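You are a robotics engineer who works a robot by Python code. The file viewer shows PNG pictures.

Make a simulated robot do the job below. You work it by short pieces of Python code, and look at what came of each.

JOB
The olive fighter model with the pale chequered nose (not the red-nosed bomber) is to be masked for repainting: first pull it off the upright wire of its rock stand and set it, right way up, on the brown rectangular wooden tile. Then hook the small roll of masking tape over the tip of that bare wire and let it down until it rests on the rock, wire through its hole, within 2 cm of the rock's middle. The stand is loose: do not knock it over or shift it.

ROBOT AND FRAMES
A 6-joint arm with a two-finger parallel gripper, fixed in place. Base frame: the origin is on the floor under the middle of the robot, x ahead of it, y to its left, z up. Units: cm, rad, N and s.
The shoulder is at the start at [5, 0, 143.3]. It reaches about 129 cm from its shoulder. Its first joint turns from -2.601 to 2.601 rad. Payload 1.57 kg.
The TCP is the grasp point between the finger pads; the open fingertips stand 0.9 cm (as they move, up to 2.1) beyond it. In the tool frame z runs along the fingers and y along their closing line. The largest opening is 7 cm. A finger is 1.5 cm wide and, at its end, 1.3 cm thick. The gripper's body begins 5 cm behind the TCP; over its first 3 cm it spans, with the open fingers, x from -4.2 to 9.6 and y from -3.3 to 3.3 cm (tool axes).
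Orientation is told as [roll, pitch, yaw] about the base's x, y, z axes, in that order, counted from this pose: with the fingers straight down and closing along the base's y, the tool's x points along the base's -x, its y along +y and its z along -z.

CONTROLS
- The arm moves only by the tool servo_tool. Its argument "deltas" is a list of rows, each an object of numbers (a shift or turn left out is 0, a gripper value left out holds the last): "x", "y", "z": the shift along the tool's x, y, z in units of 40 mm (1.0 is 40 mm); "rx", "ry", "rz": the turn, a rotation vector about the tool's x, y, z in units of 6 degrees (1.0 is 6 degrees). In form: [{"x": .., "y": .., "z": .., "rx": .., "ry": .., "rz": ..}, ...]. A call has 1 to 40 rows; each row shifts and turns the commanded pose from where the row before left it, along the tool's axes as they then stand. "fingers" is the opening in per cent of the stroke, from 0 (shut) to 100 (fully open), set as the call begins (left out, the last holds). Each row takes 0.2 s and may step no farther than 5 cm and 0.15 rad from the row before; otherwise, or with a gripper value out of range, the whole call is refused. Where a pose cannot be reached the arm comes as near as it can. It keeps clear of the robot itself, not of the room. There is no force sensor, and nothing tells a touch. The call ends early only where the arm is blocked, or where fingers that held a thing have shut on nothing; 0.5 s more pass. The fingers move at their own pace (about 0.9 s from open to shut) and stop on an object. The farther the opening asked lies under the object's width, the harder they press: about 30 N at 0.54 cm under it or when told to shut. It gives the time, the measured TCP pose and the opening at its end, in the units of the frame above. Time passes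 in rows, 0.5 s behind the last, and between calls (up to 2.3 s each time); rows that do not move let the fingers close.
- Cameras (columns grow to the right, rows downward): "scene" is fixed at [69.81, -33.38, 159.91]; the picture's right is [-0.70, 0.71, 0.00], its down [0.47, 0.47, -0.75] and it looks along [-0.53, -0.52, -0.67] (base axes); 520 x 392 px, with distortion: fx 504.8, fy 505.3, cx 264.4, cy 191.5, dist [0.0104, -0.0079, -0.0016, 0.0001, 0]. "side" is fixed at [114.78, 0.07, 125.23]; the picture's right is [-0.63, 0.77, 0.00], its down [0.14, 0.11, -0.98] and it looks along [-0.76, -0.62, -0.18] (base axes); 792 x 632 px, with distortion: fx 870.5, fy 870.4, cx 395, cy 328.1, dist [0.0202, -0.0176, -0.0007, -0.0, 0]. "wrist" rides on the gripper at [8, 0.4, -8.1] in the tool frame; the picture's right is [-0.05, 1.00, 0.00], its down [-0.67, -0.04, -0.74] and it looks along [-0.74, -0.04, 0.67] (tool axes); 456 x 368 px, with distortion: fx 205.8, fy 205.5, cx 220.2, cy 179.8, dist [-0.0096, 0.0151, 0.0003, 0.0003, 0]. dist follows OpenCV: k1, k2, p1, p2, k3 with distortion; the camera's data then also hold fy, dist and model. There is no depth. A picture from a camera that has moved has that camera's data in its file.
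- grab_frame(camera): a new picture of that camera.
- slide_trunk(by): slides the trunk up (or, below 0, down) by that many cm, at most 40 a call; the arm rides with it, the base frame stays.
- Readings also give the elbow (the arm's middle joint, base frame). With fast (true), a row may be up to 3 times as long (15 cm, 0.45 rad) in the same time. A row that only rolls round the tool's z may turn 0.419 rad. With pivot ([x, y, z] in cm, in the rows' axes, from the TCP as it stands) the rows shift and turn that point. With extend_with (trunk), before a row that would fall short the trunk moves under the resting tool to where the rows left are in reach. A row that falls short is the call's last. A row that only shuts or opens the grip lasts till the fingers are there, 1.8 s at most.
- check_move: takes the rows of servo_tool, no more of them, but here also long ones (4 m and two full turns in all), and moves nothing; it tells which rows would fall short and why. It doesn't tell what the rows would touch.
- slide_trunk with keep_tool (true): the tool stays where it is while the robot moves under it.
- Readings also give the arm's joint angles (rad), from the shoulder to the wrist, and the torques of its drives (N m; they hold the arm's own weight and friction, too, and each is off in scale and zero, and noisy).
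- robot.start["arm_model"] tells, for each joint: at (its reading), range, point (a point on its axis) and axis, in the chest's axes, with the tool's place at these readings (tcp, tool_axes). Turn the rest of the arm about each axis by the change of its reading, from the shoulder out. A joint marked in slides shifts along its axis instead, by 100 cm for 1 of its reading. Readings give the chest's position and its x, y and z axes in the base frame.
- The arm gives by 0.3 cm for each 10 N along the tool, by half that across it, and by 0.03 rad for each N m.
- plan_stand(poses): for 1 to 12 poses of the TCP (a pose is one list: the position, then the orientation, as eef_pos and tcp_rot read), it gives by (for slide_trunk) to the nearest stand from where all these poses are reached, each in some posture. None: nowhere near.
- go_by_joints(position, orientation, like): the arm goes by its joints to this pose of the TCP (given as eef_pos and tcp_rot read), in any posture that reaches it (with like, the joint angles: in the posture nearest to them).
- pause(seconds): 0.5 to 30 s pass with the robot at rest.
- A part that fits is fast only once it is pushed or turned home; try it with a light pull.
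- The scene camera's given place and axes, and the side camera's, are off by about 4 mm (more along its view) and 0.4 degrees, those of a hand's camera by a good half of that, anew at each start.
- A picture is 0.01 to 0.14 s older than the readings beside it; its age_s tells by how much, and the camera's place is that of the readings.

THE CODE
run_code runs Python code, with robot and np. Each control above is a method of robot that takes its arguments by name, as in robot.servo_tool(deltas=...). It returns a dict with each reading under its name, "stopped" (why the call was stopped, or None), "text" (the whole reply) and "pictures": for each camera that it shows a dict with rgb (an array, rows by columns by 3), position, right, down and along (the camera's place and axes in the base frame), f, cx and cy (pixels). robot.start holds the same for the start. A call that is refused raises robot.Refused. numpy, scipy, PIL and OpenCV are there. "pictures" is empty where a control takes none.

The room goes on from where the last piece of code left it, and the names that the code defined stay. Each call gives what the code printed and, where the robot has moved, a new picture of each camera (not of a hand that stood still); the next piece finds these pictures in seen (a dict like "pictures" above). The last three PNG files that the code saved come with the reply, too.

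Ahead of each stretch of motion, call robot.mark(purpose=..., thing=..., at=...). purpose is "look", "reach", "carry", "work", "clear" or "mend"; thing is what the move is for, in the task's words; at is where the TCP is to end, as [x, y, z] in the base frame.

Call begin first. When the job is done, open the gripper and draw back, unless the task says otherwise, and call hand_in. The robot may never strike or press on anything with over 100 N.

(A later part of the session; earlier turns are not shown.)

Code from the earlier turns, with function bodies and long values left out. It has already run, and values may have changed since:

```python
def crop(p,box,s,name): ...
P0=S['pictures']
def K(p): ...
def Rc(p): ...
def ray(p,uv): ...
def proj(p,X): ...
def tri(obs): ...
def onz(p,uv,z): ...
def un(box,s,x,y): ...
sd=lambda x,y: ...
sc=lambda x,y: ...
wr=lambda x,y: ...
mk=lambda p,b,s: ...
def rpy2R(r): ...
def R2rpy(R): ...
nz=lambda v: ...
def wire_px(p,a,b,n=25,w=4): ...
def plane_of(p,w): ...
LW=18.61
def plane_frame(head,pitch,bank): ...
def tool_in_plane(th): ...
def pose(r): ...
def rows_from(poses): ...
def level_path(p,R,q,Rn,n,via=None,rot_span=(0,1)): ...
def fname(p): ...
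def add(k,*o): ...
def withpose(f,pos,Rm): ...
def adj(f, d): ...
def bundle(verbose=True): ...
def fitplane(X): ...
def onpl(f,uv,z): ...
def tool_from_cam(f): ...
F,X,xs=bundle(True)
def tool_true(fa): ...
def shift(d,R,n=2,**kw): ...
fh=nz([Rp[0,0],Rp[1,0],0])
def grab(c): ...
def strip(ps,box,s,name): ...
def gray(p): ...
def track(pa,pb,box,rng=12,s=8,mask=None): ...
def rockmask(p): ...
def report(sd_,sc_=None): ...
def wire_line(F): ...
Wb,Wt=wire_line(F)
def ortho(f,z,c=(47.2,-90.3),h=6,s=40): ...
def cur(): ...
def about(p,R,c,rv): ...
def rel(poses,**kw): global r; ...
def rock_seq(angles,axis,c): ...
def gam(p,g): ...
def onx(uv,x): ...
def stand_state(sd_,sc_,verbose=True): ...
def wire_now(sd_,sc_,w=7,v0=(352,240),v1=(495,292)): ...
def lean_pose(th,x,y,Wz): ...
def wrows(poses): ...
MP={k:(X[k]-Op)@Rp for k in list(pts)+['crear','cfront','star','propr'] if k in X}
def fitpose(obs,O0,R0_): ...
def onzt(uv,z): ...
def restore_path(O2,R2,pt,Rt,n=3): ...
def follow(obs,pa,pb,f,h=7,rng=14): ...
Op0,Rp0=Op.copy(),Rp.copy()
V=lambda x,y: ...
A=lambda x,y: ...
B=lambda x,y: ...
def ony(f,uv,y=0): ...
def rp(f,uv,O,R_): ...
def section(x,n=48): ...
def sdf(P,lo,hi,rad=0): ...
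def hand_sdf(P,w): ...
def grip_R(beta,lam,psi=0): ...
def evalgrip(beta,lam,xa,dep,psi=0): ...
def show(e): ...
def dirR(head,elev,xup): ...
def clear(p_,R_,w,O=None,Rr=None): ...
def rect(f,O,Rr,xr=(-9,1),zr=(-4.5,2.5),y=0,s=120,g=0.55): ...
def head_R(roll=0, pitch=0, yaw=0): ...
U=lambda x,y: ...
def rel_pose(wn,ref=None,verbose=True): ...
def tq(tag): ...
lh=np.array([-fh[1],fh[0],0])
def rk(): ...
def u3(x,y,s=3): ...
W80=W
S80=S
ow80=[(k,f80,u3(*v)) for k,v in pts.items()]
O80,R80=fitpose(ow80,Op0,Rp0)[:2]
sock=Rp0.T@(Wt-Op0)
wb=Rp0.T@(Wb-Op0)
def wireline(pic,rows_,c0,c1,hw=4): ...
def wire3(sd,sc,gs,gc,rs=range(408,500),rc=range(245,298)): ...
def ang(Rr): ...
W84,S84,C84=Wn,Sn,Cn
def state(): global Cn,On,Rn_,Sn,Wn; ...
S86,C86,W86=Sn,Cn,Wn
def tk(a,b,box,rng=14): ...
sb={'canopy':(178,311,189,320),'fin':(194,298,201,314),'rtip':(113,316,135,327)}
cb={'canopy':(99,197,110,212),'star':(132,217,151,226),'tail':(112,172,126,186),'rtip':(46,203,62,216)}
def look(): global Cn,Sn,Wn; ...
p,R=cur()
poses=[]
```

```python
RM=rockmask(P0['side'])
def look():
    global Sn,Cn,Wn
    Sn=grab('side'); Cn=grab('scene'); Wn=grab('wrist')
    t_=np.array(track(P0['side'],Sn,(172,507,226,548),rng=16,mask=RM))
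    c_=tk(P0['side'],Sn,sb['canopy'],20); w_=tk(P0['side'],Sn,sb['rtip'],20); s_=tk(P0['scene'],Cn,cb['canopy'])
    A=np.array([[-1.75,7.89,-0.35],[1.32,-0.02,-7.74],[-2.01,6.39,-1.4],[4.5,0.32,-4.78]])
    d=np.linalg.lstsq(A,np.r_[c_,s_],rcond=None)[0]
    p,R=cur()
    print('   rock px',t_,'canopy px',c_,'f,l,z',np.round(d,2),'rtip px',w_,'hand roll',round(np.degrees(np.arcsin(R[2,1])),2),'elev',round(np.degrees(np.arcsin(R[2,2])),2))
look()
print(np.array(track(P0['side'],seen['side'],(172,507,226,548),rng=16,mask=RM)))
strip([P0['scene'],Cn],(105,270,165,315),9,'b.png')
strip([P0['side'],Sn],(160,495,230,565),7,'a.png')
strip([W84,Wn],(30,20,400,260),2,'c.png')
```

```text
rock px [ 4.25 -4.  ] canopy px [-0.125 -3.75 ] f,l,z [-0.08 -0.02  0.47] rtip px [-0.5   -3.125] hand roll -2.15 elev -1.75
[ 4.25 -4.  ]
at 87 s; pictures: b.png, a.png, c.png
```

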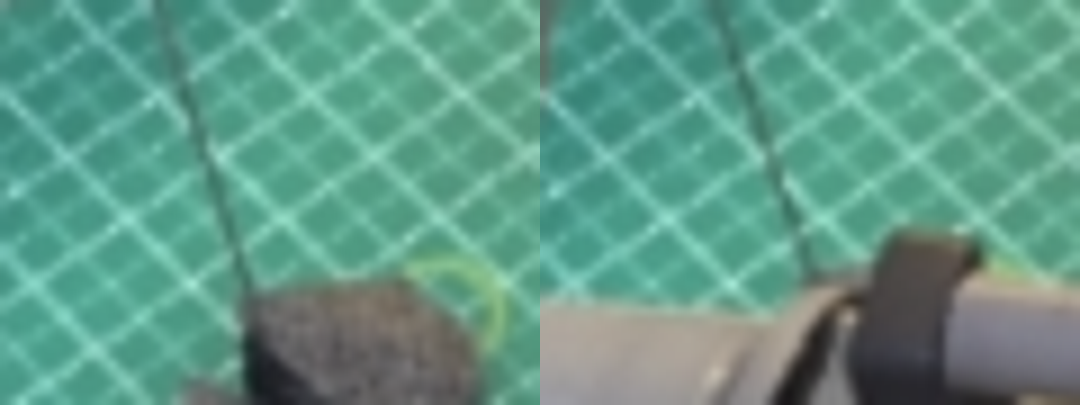

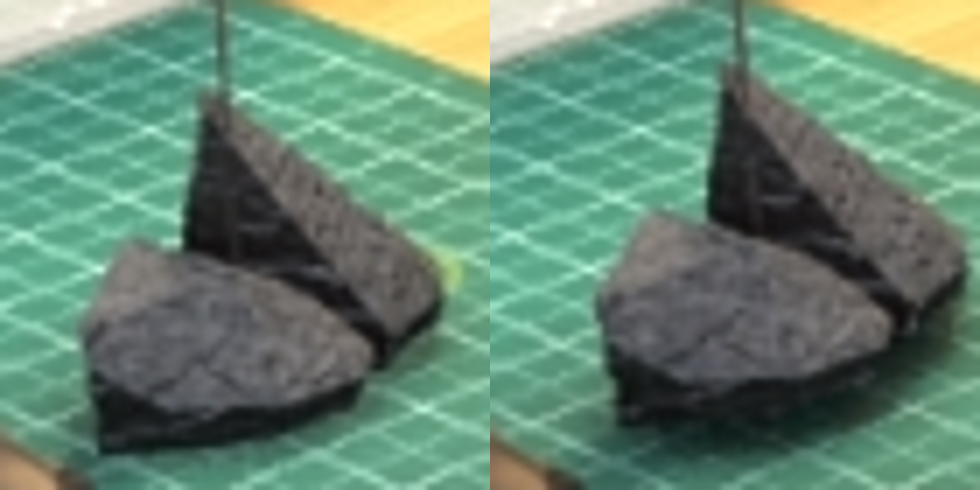

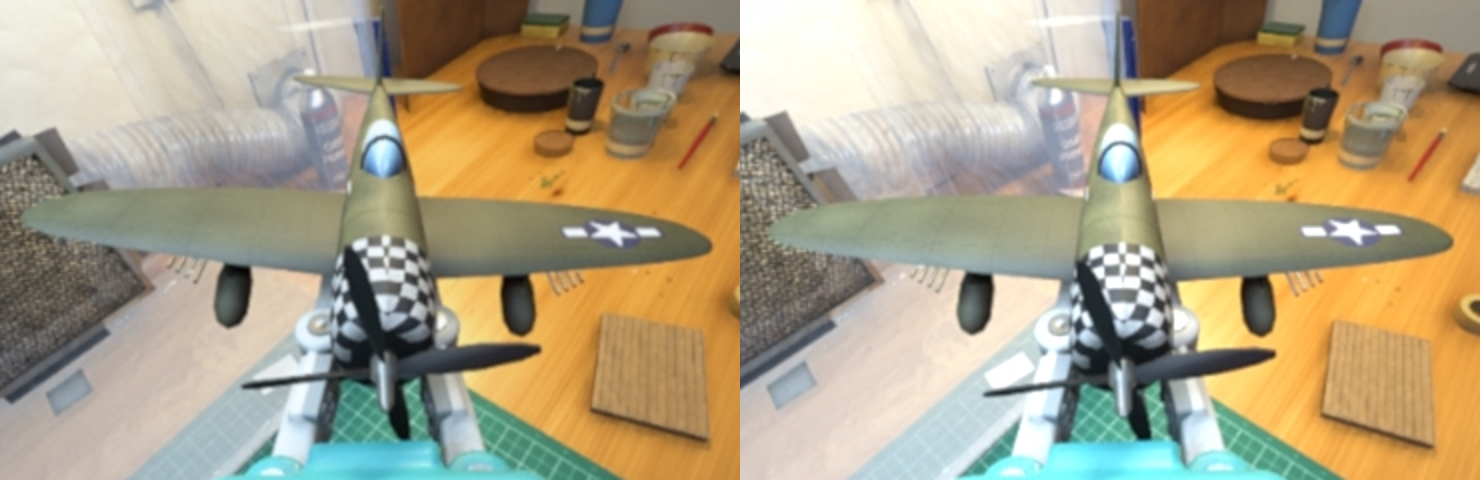

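```python
r=robot.servo_tool(deltas=[{'rz':v*1.35/6} for v in (0.2,0.3,0.3,0.2)]); tq('roll')
look()
r=robot.slide_trunk(by=-0.3); tq('down')
look()
```

```text
roll 88.1 [48.93, -89.42, 104.16] 0.5 [0.1, 0.07, -0.24, -0.18, -1.74, 0.11, 0.0] [-1.541, -1.51, -1.515] None
   rock px [-1.125 -3.75 ] canopy px [ 0.5   -3.875] f,l,z [-0.08  0.07  0.49] rtip px [ 0.625 -4.25 ] hand roll -3.41 elev -1.71
down 88.8 [48.86, -89.48, 103.81] 0.5 [-0.05, 0.11, -0.19, 0.16, -1.71, -0.02, 0.0] [-1.539, -1.508, -1.513] None
   rock px [-1.75  -1.625] canopy px [ 0.5  -1.75] f,l,z [-0.05  0.06  0.22] rtip px [-0.125 -2.375] hand roll -3.34 elev -1.79
at 89 s; pictures: scene, wrist, side
```

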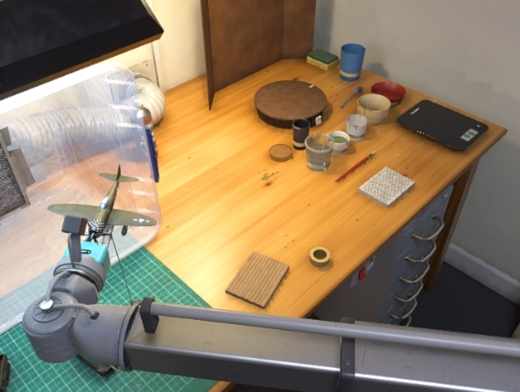

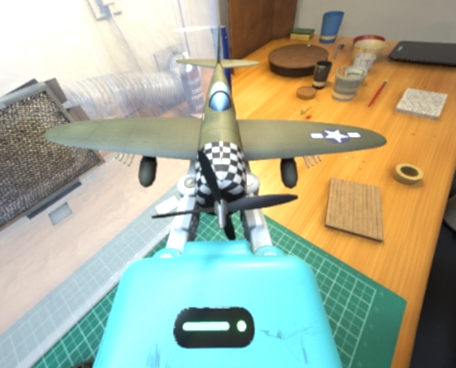

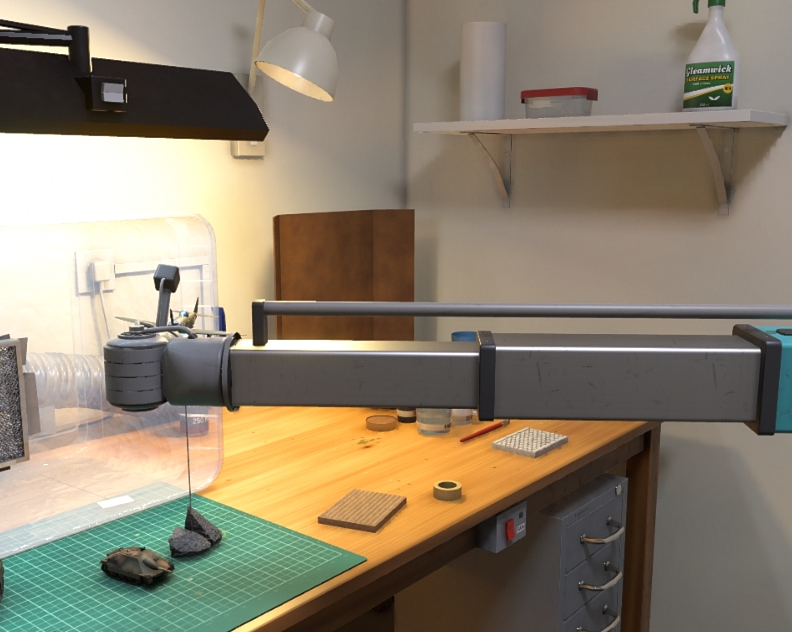

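```python
r=robot.slide_trunk(by=-0.32); tq('down')
look()
W89=Wn
def relroll():
    # plane in the hand, from the wrist picture
    out=[]
    for nm,bx in (('star',(322,126,350,146)),('rtip',(42,122,75,146)),('canopy',(208,84,232,112)),('nose',(206,140,238,165)),('tail',(205,55,235,68))):
        out.append('%s %s'%(nm,np.round(tk(W89,Wn,bx,20),1)))
    print('   wrist',' '.join(out))
robot.mark(purpose='work',thing='fighter model: lever it off the wire',at=[float(v) for v in cur()[0]])
for i in range(2):
    r=robot.servo_tool(deltas=[{'rz':-2.5/6}]*2); tq('roll')
    look(); relroll()
    if abs(np.array(track(P0['side'],Sn,(172,507,226,548),rng=16,mask=RM))[0])>4: break
```

```text
down 89.5 [48.96, -89.34, 103.6] 0.5 [-0.23, 0.09, -0.37, -0.25, -0.69, -0.13, -0.04] [-1.541, -1.508, -1.513] None
   rock px [-1.125 -0.25 ] canopy px [ 1.375 -0.25 ] f,l,z [-0.04  0.17  0.02] rtip px [ 1.    -0.875] hand roll -3.39 elev -1.69
roll 90.2 [49.0, -89.32, 103.58] 0.5 [-0.59, 0.06, -0.81, -0.69, -1.05, -0.15, -0.12] [-1.541, -1.51, -1.595] None
   rock px [-1.25 -0.25] canopy px [ 0.875 -0.25 ] f,l,z [-0.01  0.12  0.03] rtip px [ 0.125 -0.75 ] hand roll 1.17 elev -1.74
   wrist star [-1.9  7.2] rtip [-11.8 -11.2] canopy [5. 0.] nose [6.5 0.2] tail [2.1 0.2]
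roll 91.0 [49.01, -89.32, 103.56] 0.57 [0.65, 0.06, -1.42, -1.18, -0.84, -0.21, -0.16] [-1.541, -1.511, -1.682] None
   rock px [-1.125 -0.25 ] canopy px [ 0.875 -0.25 ] f,l,z [0.02 0.1  0.04] rtip px [ 0.   -0.75] hand roll 6.29 elev -1.77
   wrist star [-4.6 14.8] rtip [  2.4 -20. ] canopy [10.4  0.4] nose [  5.4 -16.8] tail [4.  0.8]
at 91 s; pictures: scene, wrist, side
```

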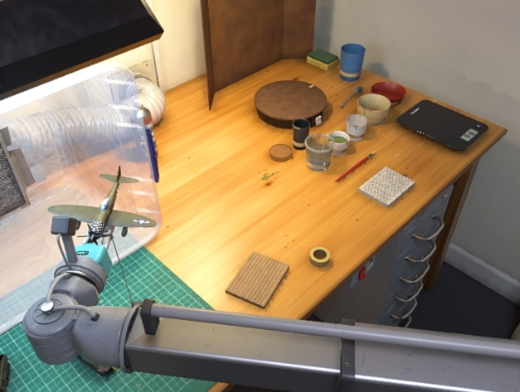

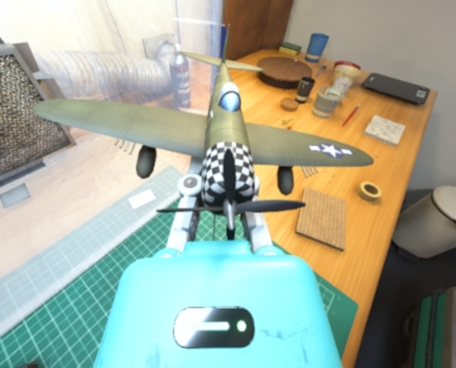

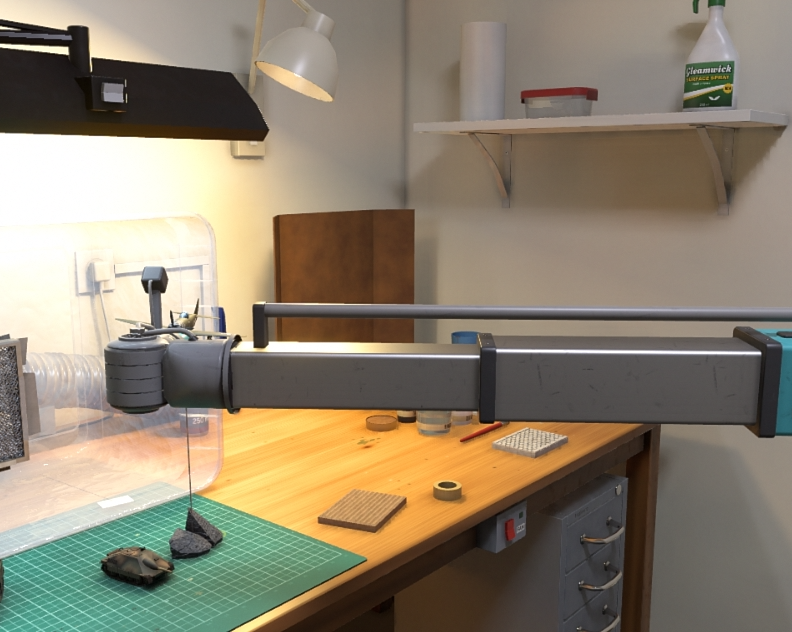

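```python
def look():
    global Sn,Cn,Wn
    Sn=grab('side'); Cn=grab('scene'); Wn=grab('wrist')
    t_=np.array(track(P0['side'],Sn,(172,507,226,548),rng=16,mask=RM))
    c_=tk(P0['side'],Sn,sb['canopy'],20); w_=tk(P0['side'],Sn,sb['rtip'],20); s_=tk(P0['scene'],Cn,cb['canopy'])
    A=np.array([[-1.75,7.89,-0.35],[1.32,-0.02,-7.74],[-2.01,6.39,-1.4],[4.5,0.32,-4.78]])
    d=np.linalg.lstsq(A,np.r_[c_,s_],rcond=None)[0]
    p,R=cur()
    print('   rock px',t_,'canopy px',c_,'f,l,z',np.round(d,2),'rtip px',w_,'hand roll',round(np.degrees(np.arcsin(R[2,1])),2),'elev',round(np.degrees(np.arcsin(R[2,2])),2))
    return t_,c_,w_
t0_,c0_,w0__=look(); W91,S91,C91=Wn,Sn,Cn
for i in range(3):
    r=robot.servo_tool(deltas=[{'rz':-2.5/6}]); tq('roll')
    t_,c_,w_=look()
    if np.abs(t_-t0_).max()>2 or np.abs(c_-c0_).max()>1.5 or np.abs(w_-w0__).max()>2: break
strip([S91,Sn],(110,285,240,350),6,'b.png')
strip([W91,Wn],(160,130,300,260),5,'c.png')
strip([C91,Cn],(40,155,170,260),6,'a.png')
```

```text
rock px [-1.125 -0.25 ] canopy px [ 0.875 -0.25 ] f,l,z [0.02 0.1  0.04] rtip px [ 0.   -0.75] hand roll 6.29 elev -1.77
roll 91.7 [48.87, -89.31, 103.48] 0.57 [0.32, 0.03, -0.44, 0.02, -1.23, -0.1, -0.06] [-1.539, -1.508, -1.733] None
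   rock px [ 0.125 -0.125] canopy px [-0.25  -0.125] f,l,z [-0.   -0.04  0.02] rtip px [-0.375  1.875] hand roll 9.2 elev -1.8
at 92 s; pictures: scene, wrist, side, b.png, c.png, a.png
```

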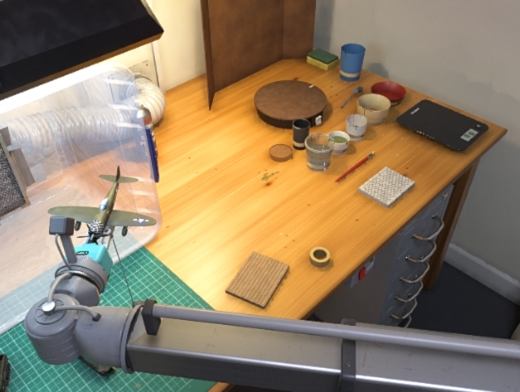

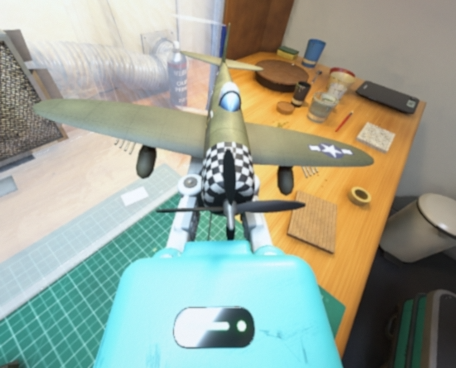

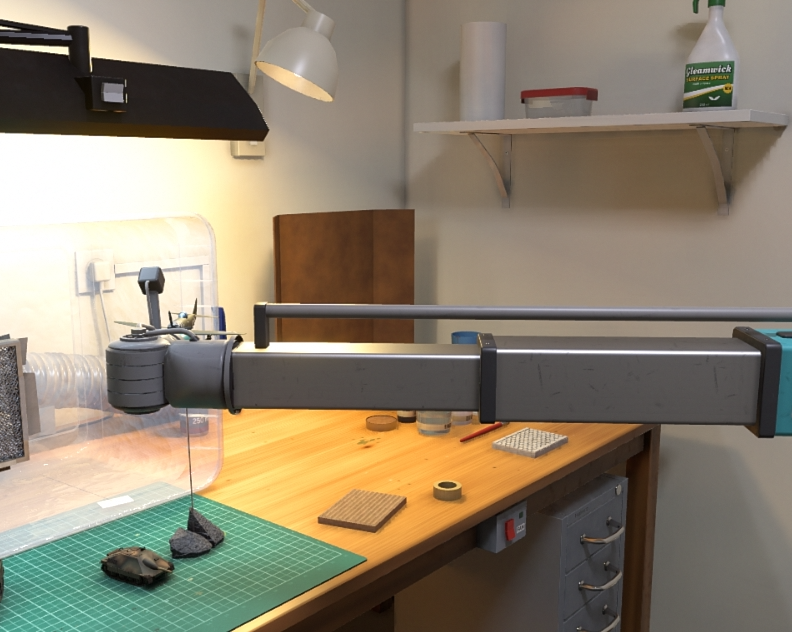

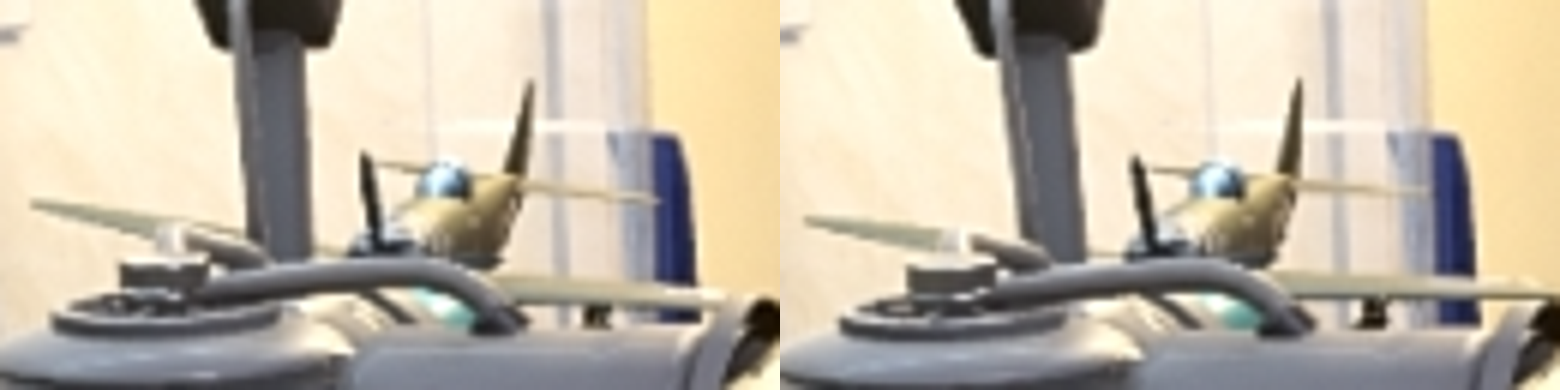

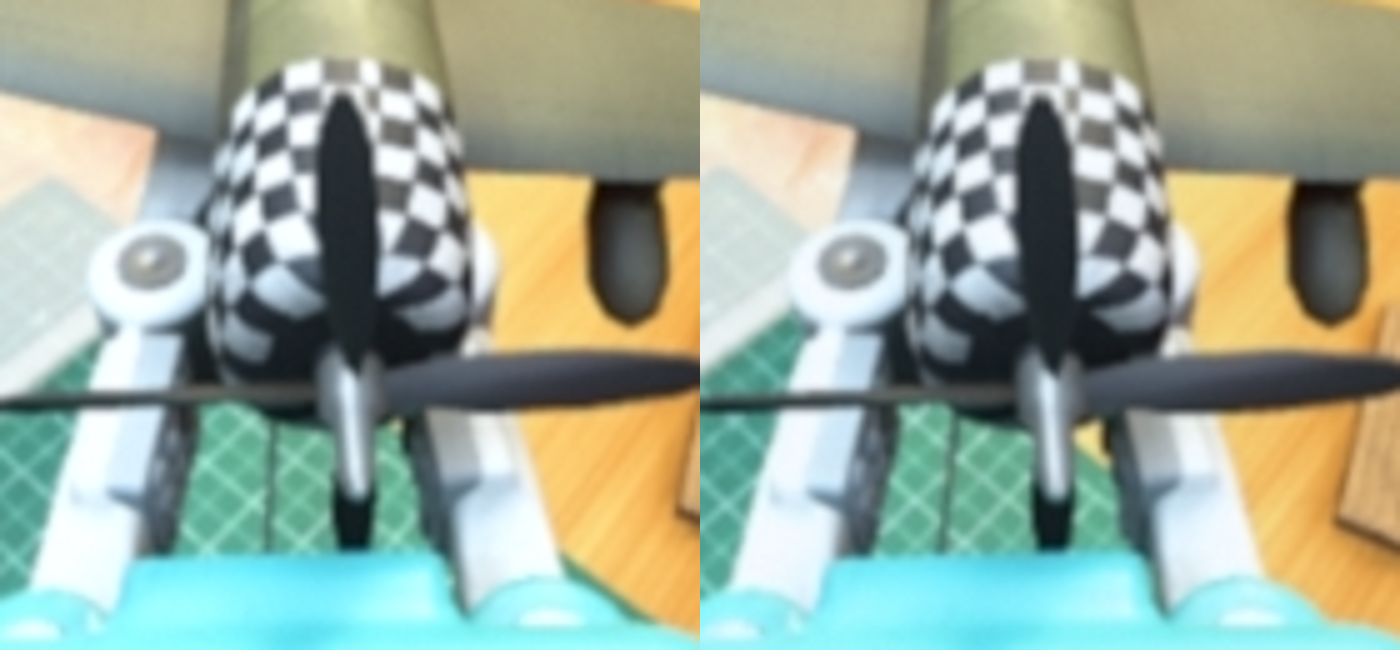

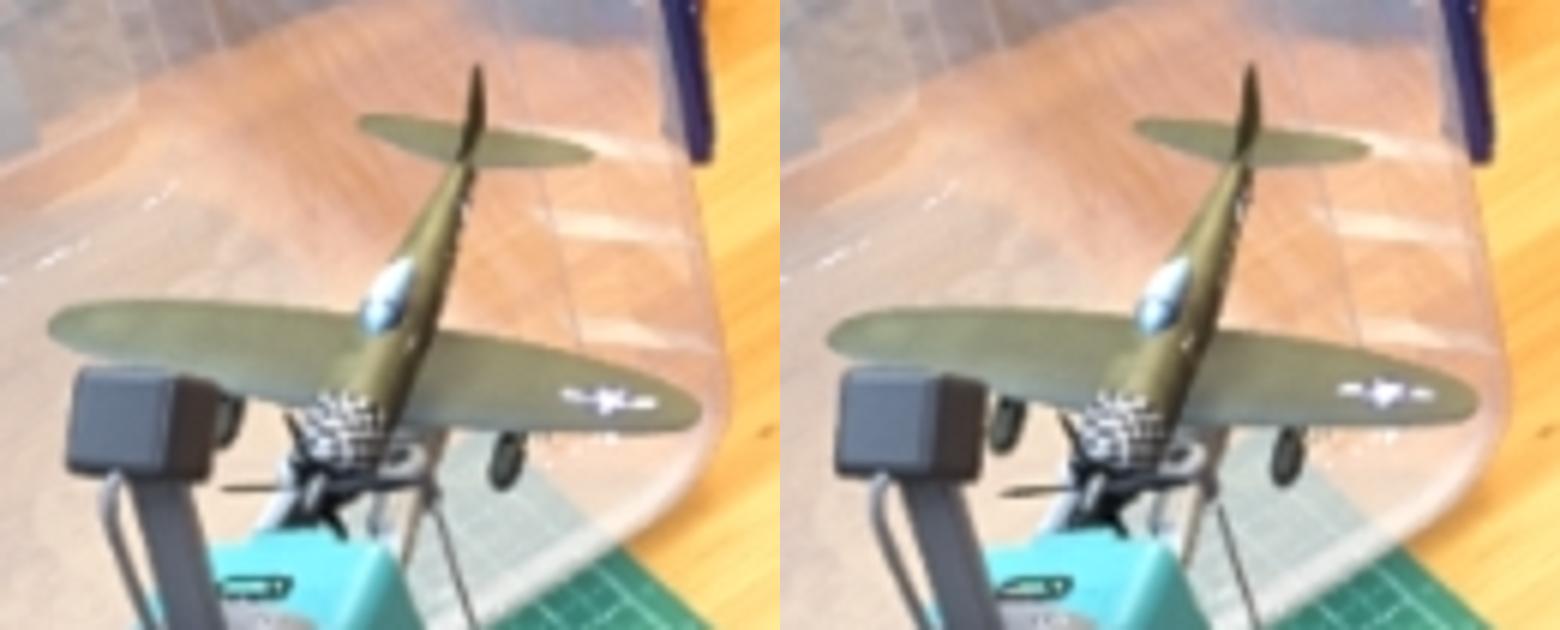

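```python
t0_,c0_,w0__=look(); W92,S92,C92=Wn,Sn,Cn
robot.mark(purpose='work',thing='fighter model: pull it off the wire',at=[float(v) for v in cur()[0]+[0,0,3]])
for i in range(3):
    r=robot.slide_trunk(by=0.05); tq('up')
    t_,c_,w_=look()
    if np.abs(t_-t0_).max()>1 or r['joint torques'][4]<-1.56: break
```

```text
rock px [ 0.125 -0.125] canopy px [-0.25  -0.125] f,l,z [-0.   -0.04  0.02] rtip px [-0.375  1.875] hand roll 9.2 elev -1.8
up 92.1 [48.87, -89.32, 103.48] 0.57 [-0.09, 0.05, 0.0, -0.08, -1.29, -0.04, -0.02] [-1.539, -1.508, -1.733] None
   rock px [1.125 0.125] canopy px [-0.25 -0.25] f,l,z [-0.02 -0.04  0.03] rtip px [-0.375  2.625] hand roll 9.08 elev -1.81
up 92.6 [48.89, -89.33, 103.48] 0.57 [0.05, 0.05, -0.07, -0.04, -1.52, -0.08, -0.05] [-1.539, -1.508, -1.73] None
   rock px [1.125 0.125] canopy px [-0.5  -0.25] f,l,z [-0.02 -0.07  0.03] rtip px [-0.25   2.625] hand roll 8.97 elev -1.77
up 93.1 [48.89, -89.33, 103.48] 0.57 [0.24, 0.05, -0.41, -0.51, -1.58, -0.02, -0.11] [-1.541, -1.508, -1.73] None
   rock px [1.125 0.125] canopy px [-0.5  -0.25] f,l,z [-0.02 -0.07  0.03] rtip px [-0.25   2.625] hand roll 8.97 elev -1.82
at 93 s; pictures: scene, wrist, side
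```

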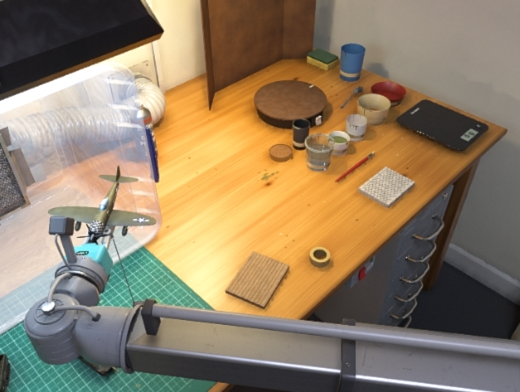

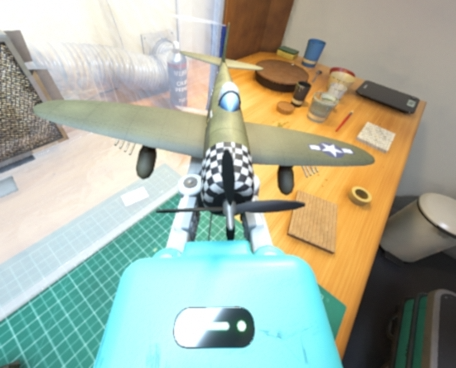

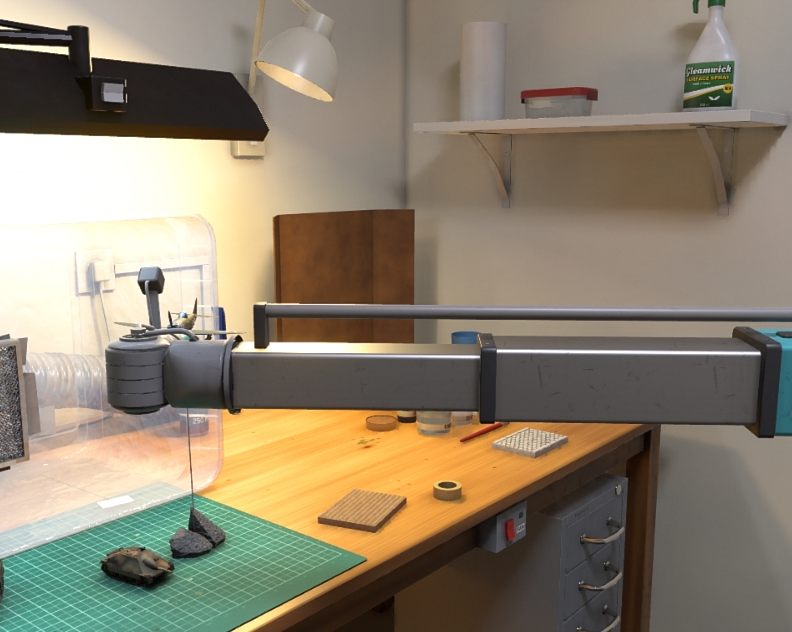

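```python
robot.mark(purpose='work',thing='fighter model: work it loose on the wire',at=[float(v) for v in cur()[0]])
r=robot.slide_trunk(by=-0.13); tq('down')
p,R=cur()
rel([(p-fh*1.4*s_,R) for s_ in (0,0.2,0.5,0.8,1.0)]); tq('lean')
look()
def inhand(ref):
    out=[]
    for nm,bx in (('star',(308,143,340,160)),('canopy',(218,88,242,112)),('spinner',(222,196,240,232)),('tail',(212,52,232,68))):
        out.append('%s %s'%(nm,np.round(tk(ref,Wn,bx,16),1)))
    print('   wrist',' '.join(out))
inhand(W92)
strip([P0['side'],S92,Sn],(150,380,250,570),5,'a.png')
strip([W92,Wn],(160,130,300,260),5,'c.png')
```

```text
down 93.6 [48.89, -89.35, 103.49] 0.57 [0.12, 0.09, 0.09, 0.1, -1.38, -0.03, -0.02] [-1.541, -1.508, -1.731] None
lean 94.7 [47.75, -90.12, 103.65] 0.57 [3.02, 0.06, -0.41, -0.38, 0.21, 0.01, -0.06] [-1.538, -1.492, -1.731] None
   rock px [ 2.75 -1.  ] canopy px [ 2.25 -2.5 ] f,l,z [-1.26  0.02  0.11] rtip px [ 3.  -0.5] hand roll 8.97 elev -1.92
   wrist star [ 0.2 -0.8] canopy [-0.1 -1.6] spinner [-0.1 -4.9] tail [-0.1  3.8]
at 95 s; pictures: scene, wrist, side, a.png, c.png
```

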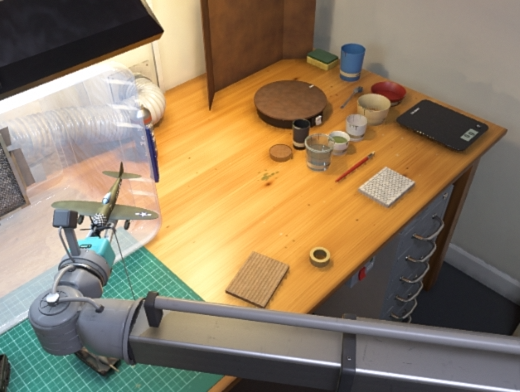

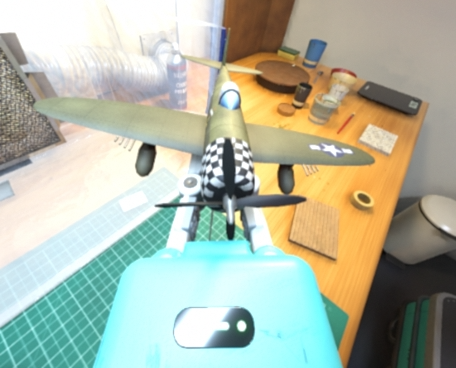

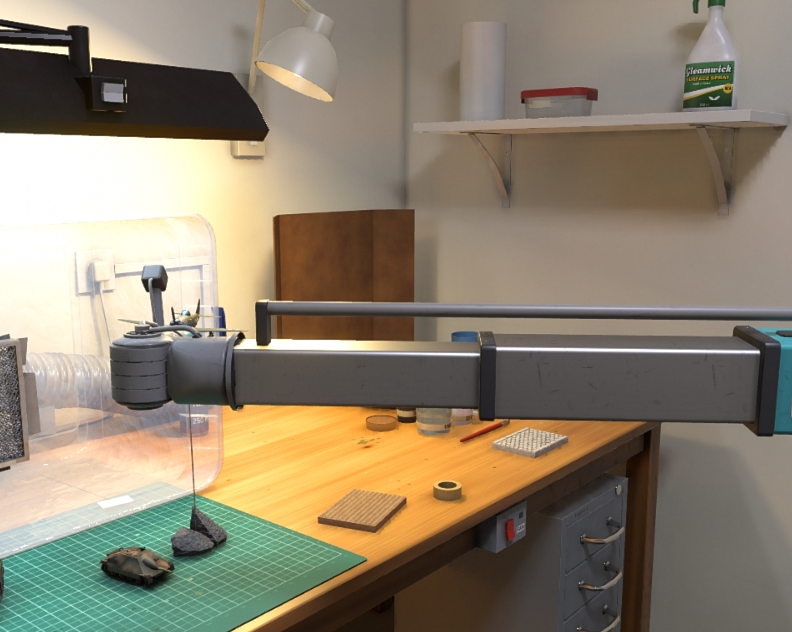

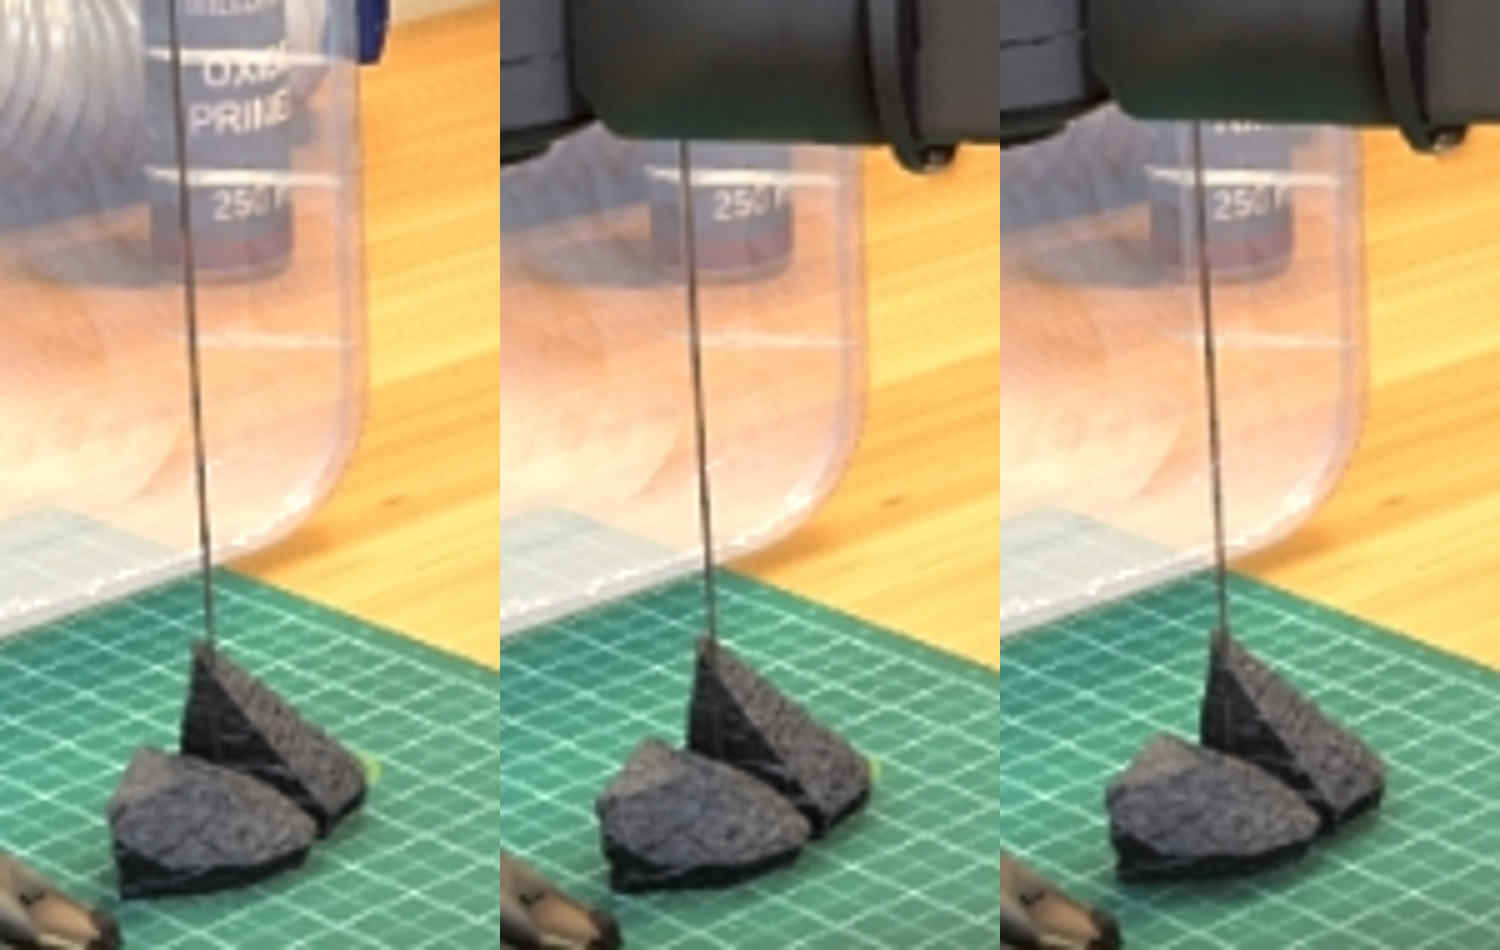

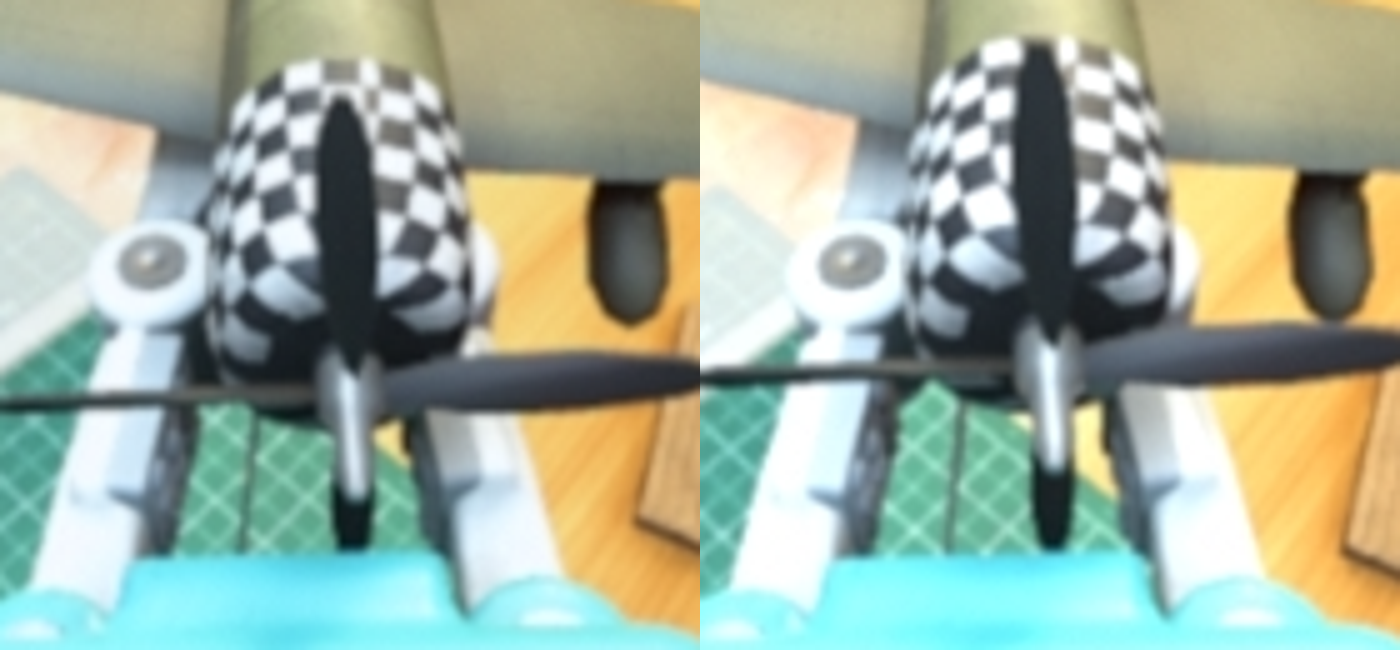

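```python
print('t80',tk(P0['side'],S80,sb['canopy'],20),tk(P0['side'],S80,sb['rtip'],20),np.array(track(P0['side'],S80,(172,507,226,548),rng=16,mask=RM)))
print('t84',tk(P0['side'],S84,sb['canopy'],20),tk(P0['side'],S84,sb['rtip'],20),np.array(track(P0['side'],S84,(172,507,226,548),rng=16,mask=RM)))
W95,S95=Wn,Sn
p,R=cur()
robot.mark(purpose='work',thing='fighter model: lever it off the wire',at=[float(v) for v in p+fh*1.3])
rel([(p+(fh*1.3+lh*0.15)*s_,R) for s_ in (0,0.2,0.5,0.8,1.0)]); tq('upright')
look(); inhand(W92)
```

```text
t80 [ 8.25  -3.375] [ 7.125 -9.   ] [ 0.5 -3.5]
t84 [ 6.625 -4.25 ] [ 6.125 -8.   ] [-0.5  -3.75]
upright 95.9 [48.75, -89.49, 103.68] 0.57 [-0.38, 0.07, -0.47, -0.15, -1.17, -0.07, -0.04] [-1.543, -1.506, -1.731] None
   rock px [3.625 1.5  ] canopy px [ 0.   -1.25] f,l,z [-0.27 -0.05  0.11] rtip px [0.375 1.375] hand roll 9.07 elev -1.62
   wrist star [ 0.5 -1.1] canopy [-0.5 -1.6] spinner [-0.5 -4.9] tail [-0.2  3.6]
at 96 s; pictures: scene, wrist, side
```

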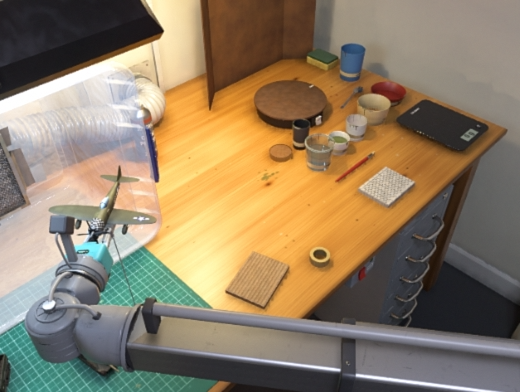

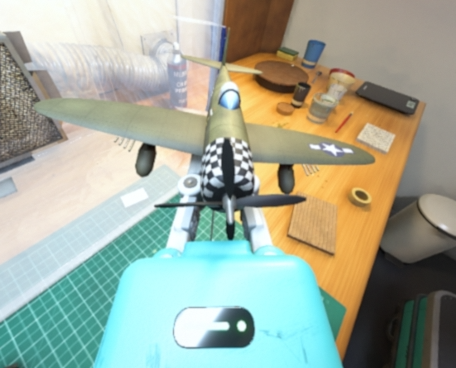

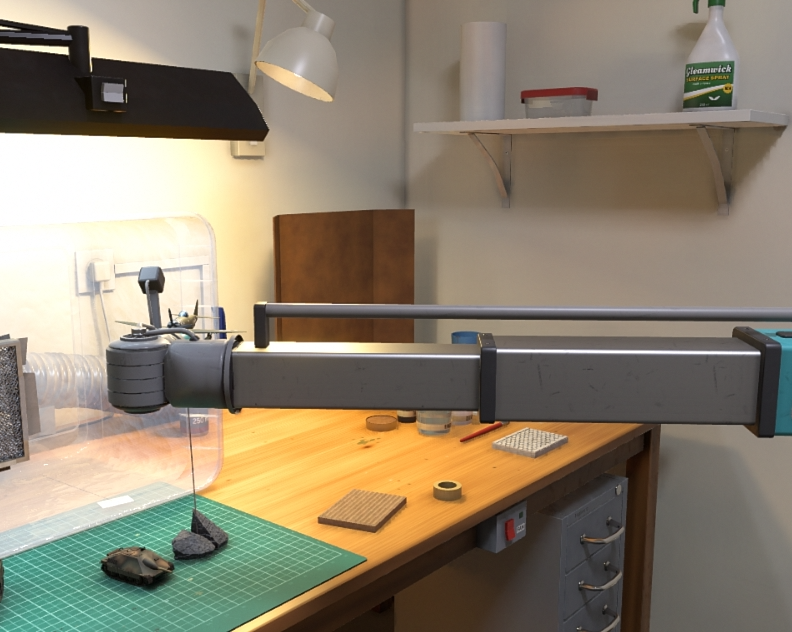

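```python
p,R=cur()
wc=p-LW*R[:,2]
poses=[]
for a_,s_ in [(0,0),(0.35,0.02),(0.7,0.2),(0.9,0.5),(1,0.8),(1,1.0)]:
    q,Rq=about(p,R,wc,lh*np.radians(1.9*a_))
    poses.append((q+(fh*0.25-lh*0.65)*s_,Rq))
robot.mark(purpose='mend',thing='rock stand',at=[float(v) for v in poses[-1][0]])
rel(poses); tq('back')
look(); inhand(W92)
strip([P0['scene'],Cn],(105,270,165,315),9,'b.png')
strip([P0['side'],Sn],(160,495,230,565),7,'a.png')
```

```text
back 97.2 [49.31, -89.6, 104.04] 0.57 [-0.17, 0.11, 0.18, -0.27, -1.62, -0.07, -0.02] [-1.571, -1.51, -1.726] None
   rock px [ 2.625 -3.375] canopy px [-4.875 -4.75 ] f,l,z [ 0.21 -0.55  0.65] rtip px [-4.75 -1.75] hand roll 8.84 elev -0.03
   wrist star [ 0.8 -1.8] canopy [-0.9 -1.8] spinner [-0.9 -4.9] tail [0.5 3.5]
at 97 s; pictures: scene, wrist, side, b.png, a.png
```

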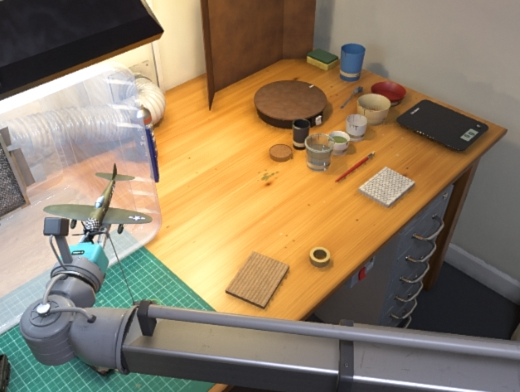

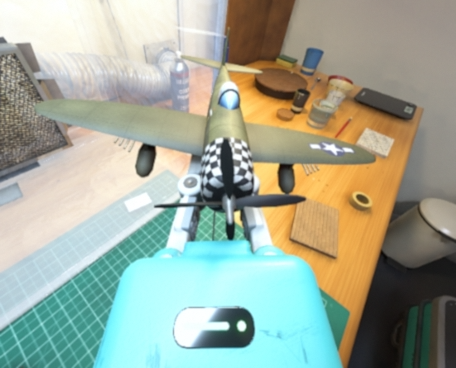

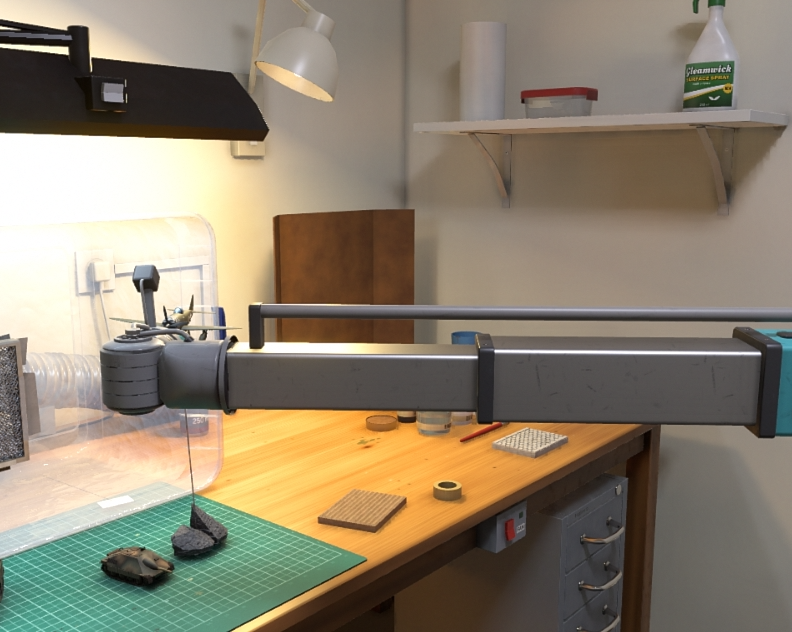

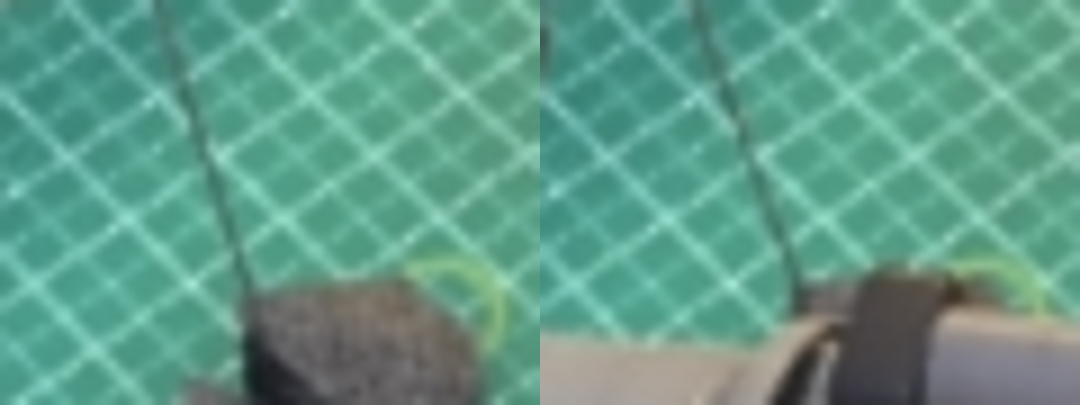

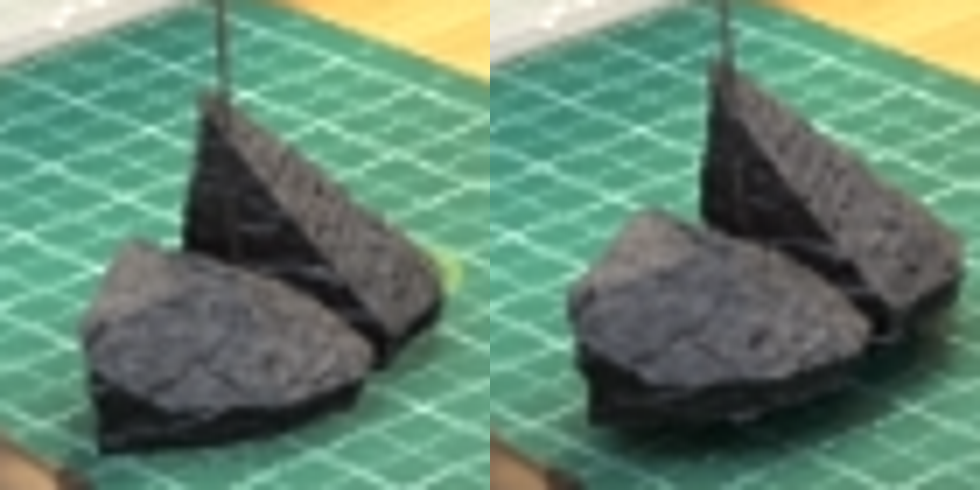

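```python
p,R=cur()
sk=p+R[:,2]*1.4+R[:,0]*0.4
poses=[]
for s_ in [0,0.08,0.25,0.5,0.75,0.92,1.0]:
    q,Rq=about(p,R,p,R[:,2]*np.radians(1.9*s_))
    q,Rq=about(q,Rq,sk,np.array([0,0,np.radians(6*s_)]))
    poses.append((q+(-fh*0.2+lh*0.35)*s_,Rq))
robot.mark(purpose='mend',thing='rock stand',at=[float(v) for v in poses[-1][0]-[0,0,0.65]])
rel(poses); tq('straighten')
look(); inhand(W92)
strip([P0['scene'],Cn],(105,270,165,315),9,'b.png')
strip([P0['side'],Sn],(160,495,230,565),7,'a.png')
```

```text
straighten 98.8 [48.67, -89.27, 104.18] 0.54 [-0.24, 0.03, 0.2, 0.52, -1.38, 0.12, 0.02] [-1.573, -1.4, -1.696] None
   rock px [3.   0.75] canopy px [-0.625 -5.375] f,l,z [-0.19 -0.08  0.66] rtip px [-0.875 -3.   ] hand roll 7.2 elev 0.06
   wrist star [ 0.9 -1.9] canopy [-1.1 -1.8] spinner [-1.1 -4.8] tail [16.  5.]
at 99 s; pictures: scene, wrist, side, b.png, a.png
```

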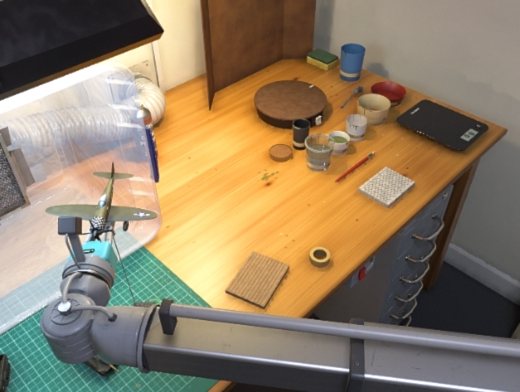

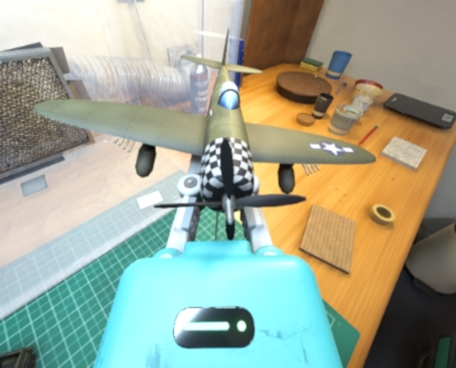

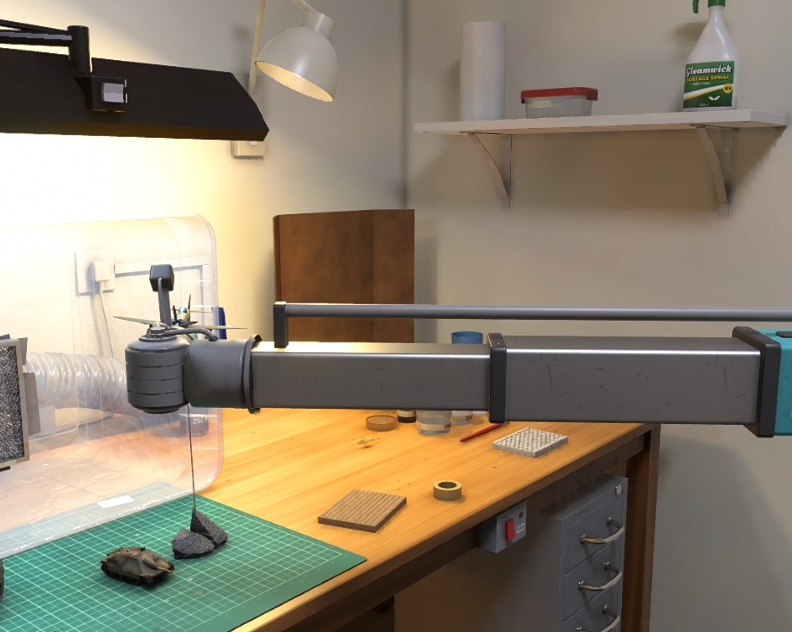

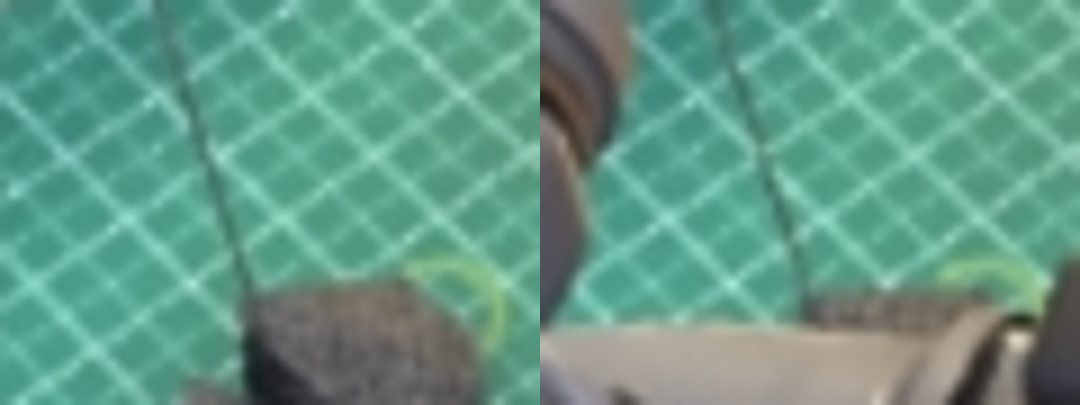

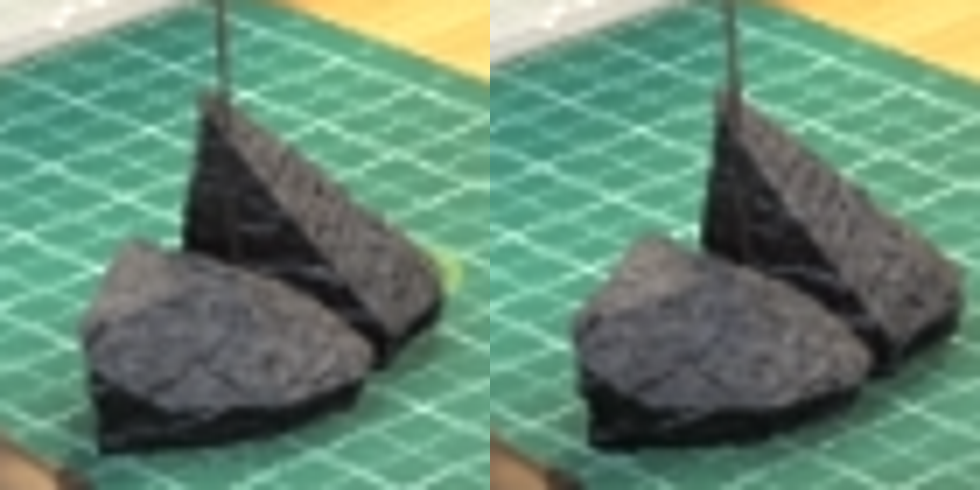

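```python
t0_,c0_,_=look(); W99,S99,C99=Wn,Sn,Cn
def wl(pic,g0,g1):
    co=wireline(pic,list(range(412,500)),g0,g1); return np.round([np.polyval(co,v) for v in (505,412,338)],2)
print(wl(P0['side'],186,191),wl(Sn,188.5,194))
strip([P0['side'],Sn],(150,380,250,570),5,'a.png')
strip([W92,Wn],(160,130,300,260),5,'c.png')
```

```text
rock px [3.   0.75] canopy px [-0.625 -5.375] f,l,z [-0.19 -0.08  0.66] rtip px [-0.875 -3.   ] hand roll 7.2 elev 0.06
[191.46 185.92 181.5 ] [194.43 188.07 183.01]
at 99 s; pictures: a.png, c.png
```

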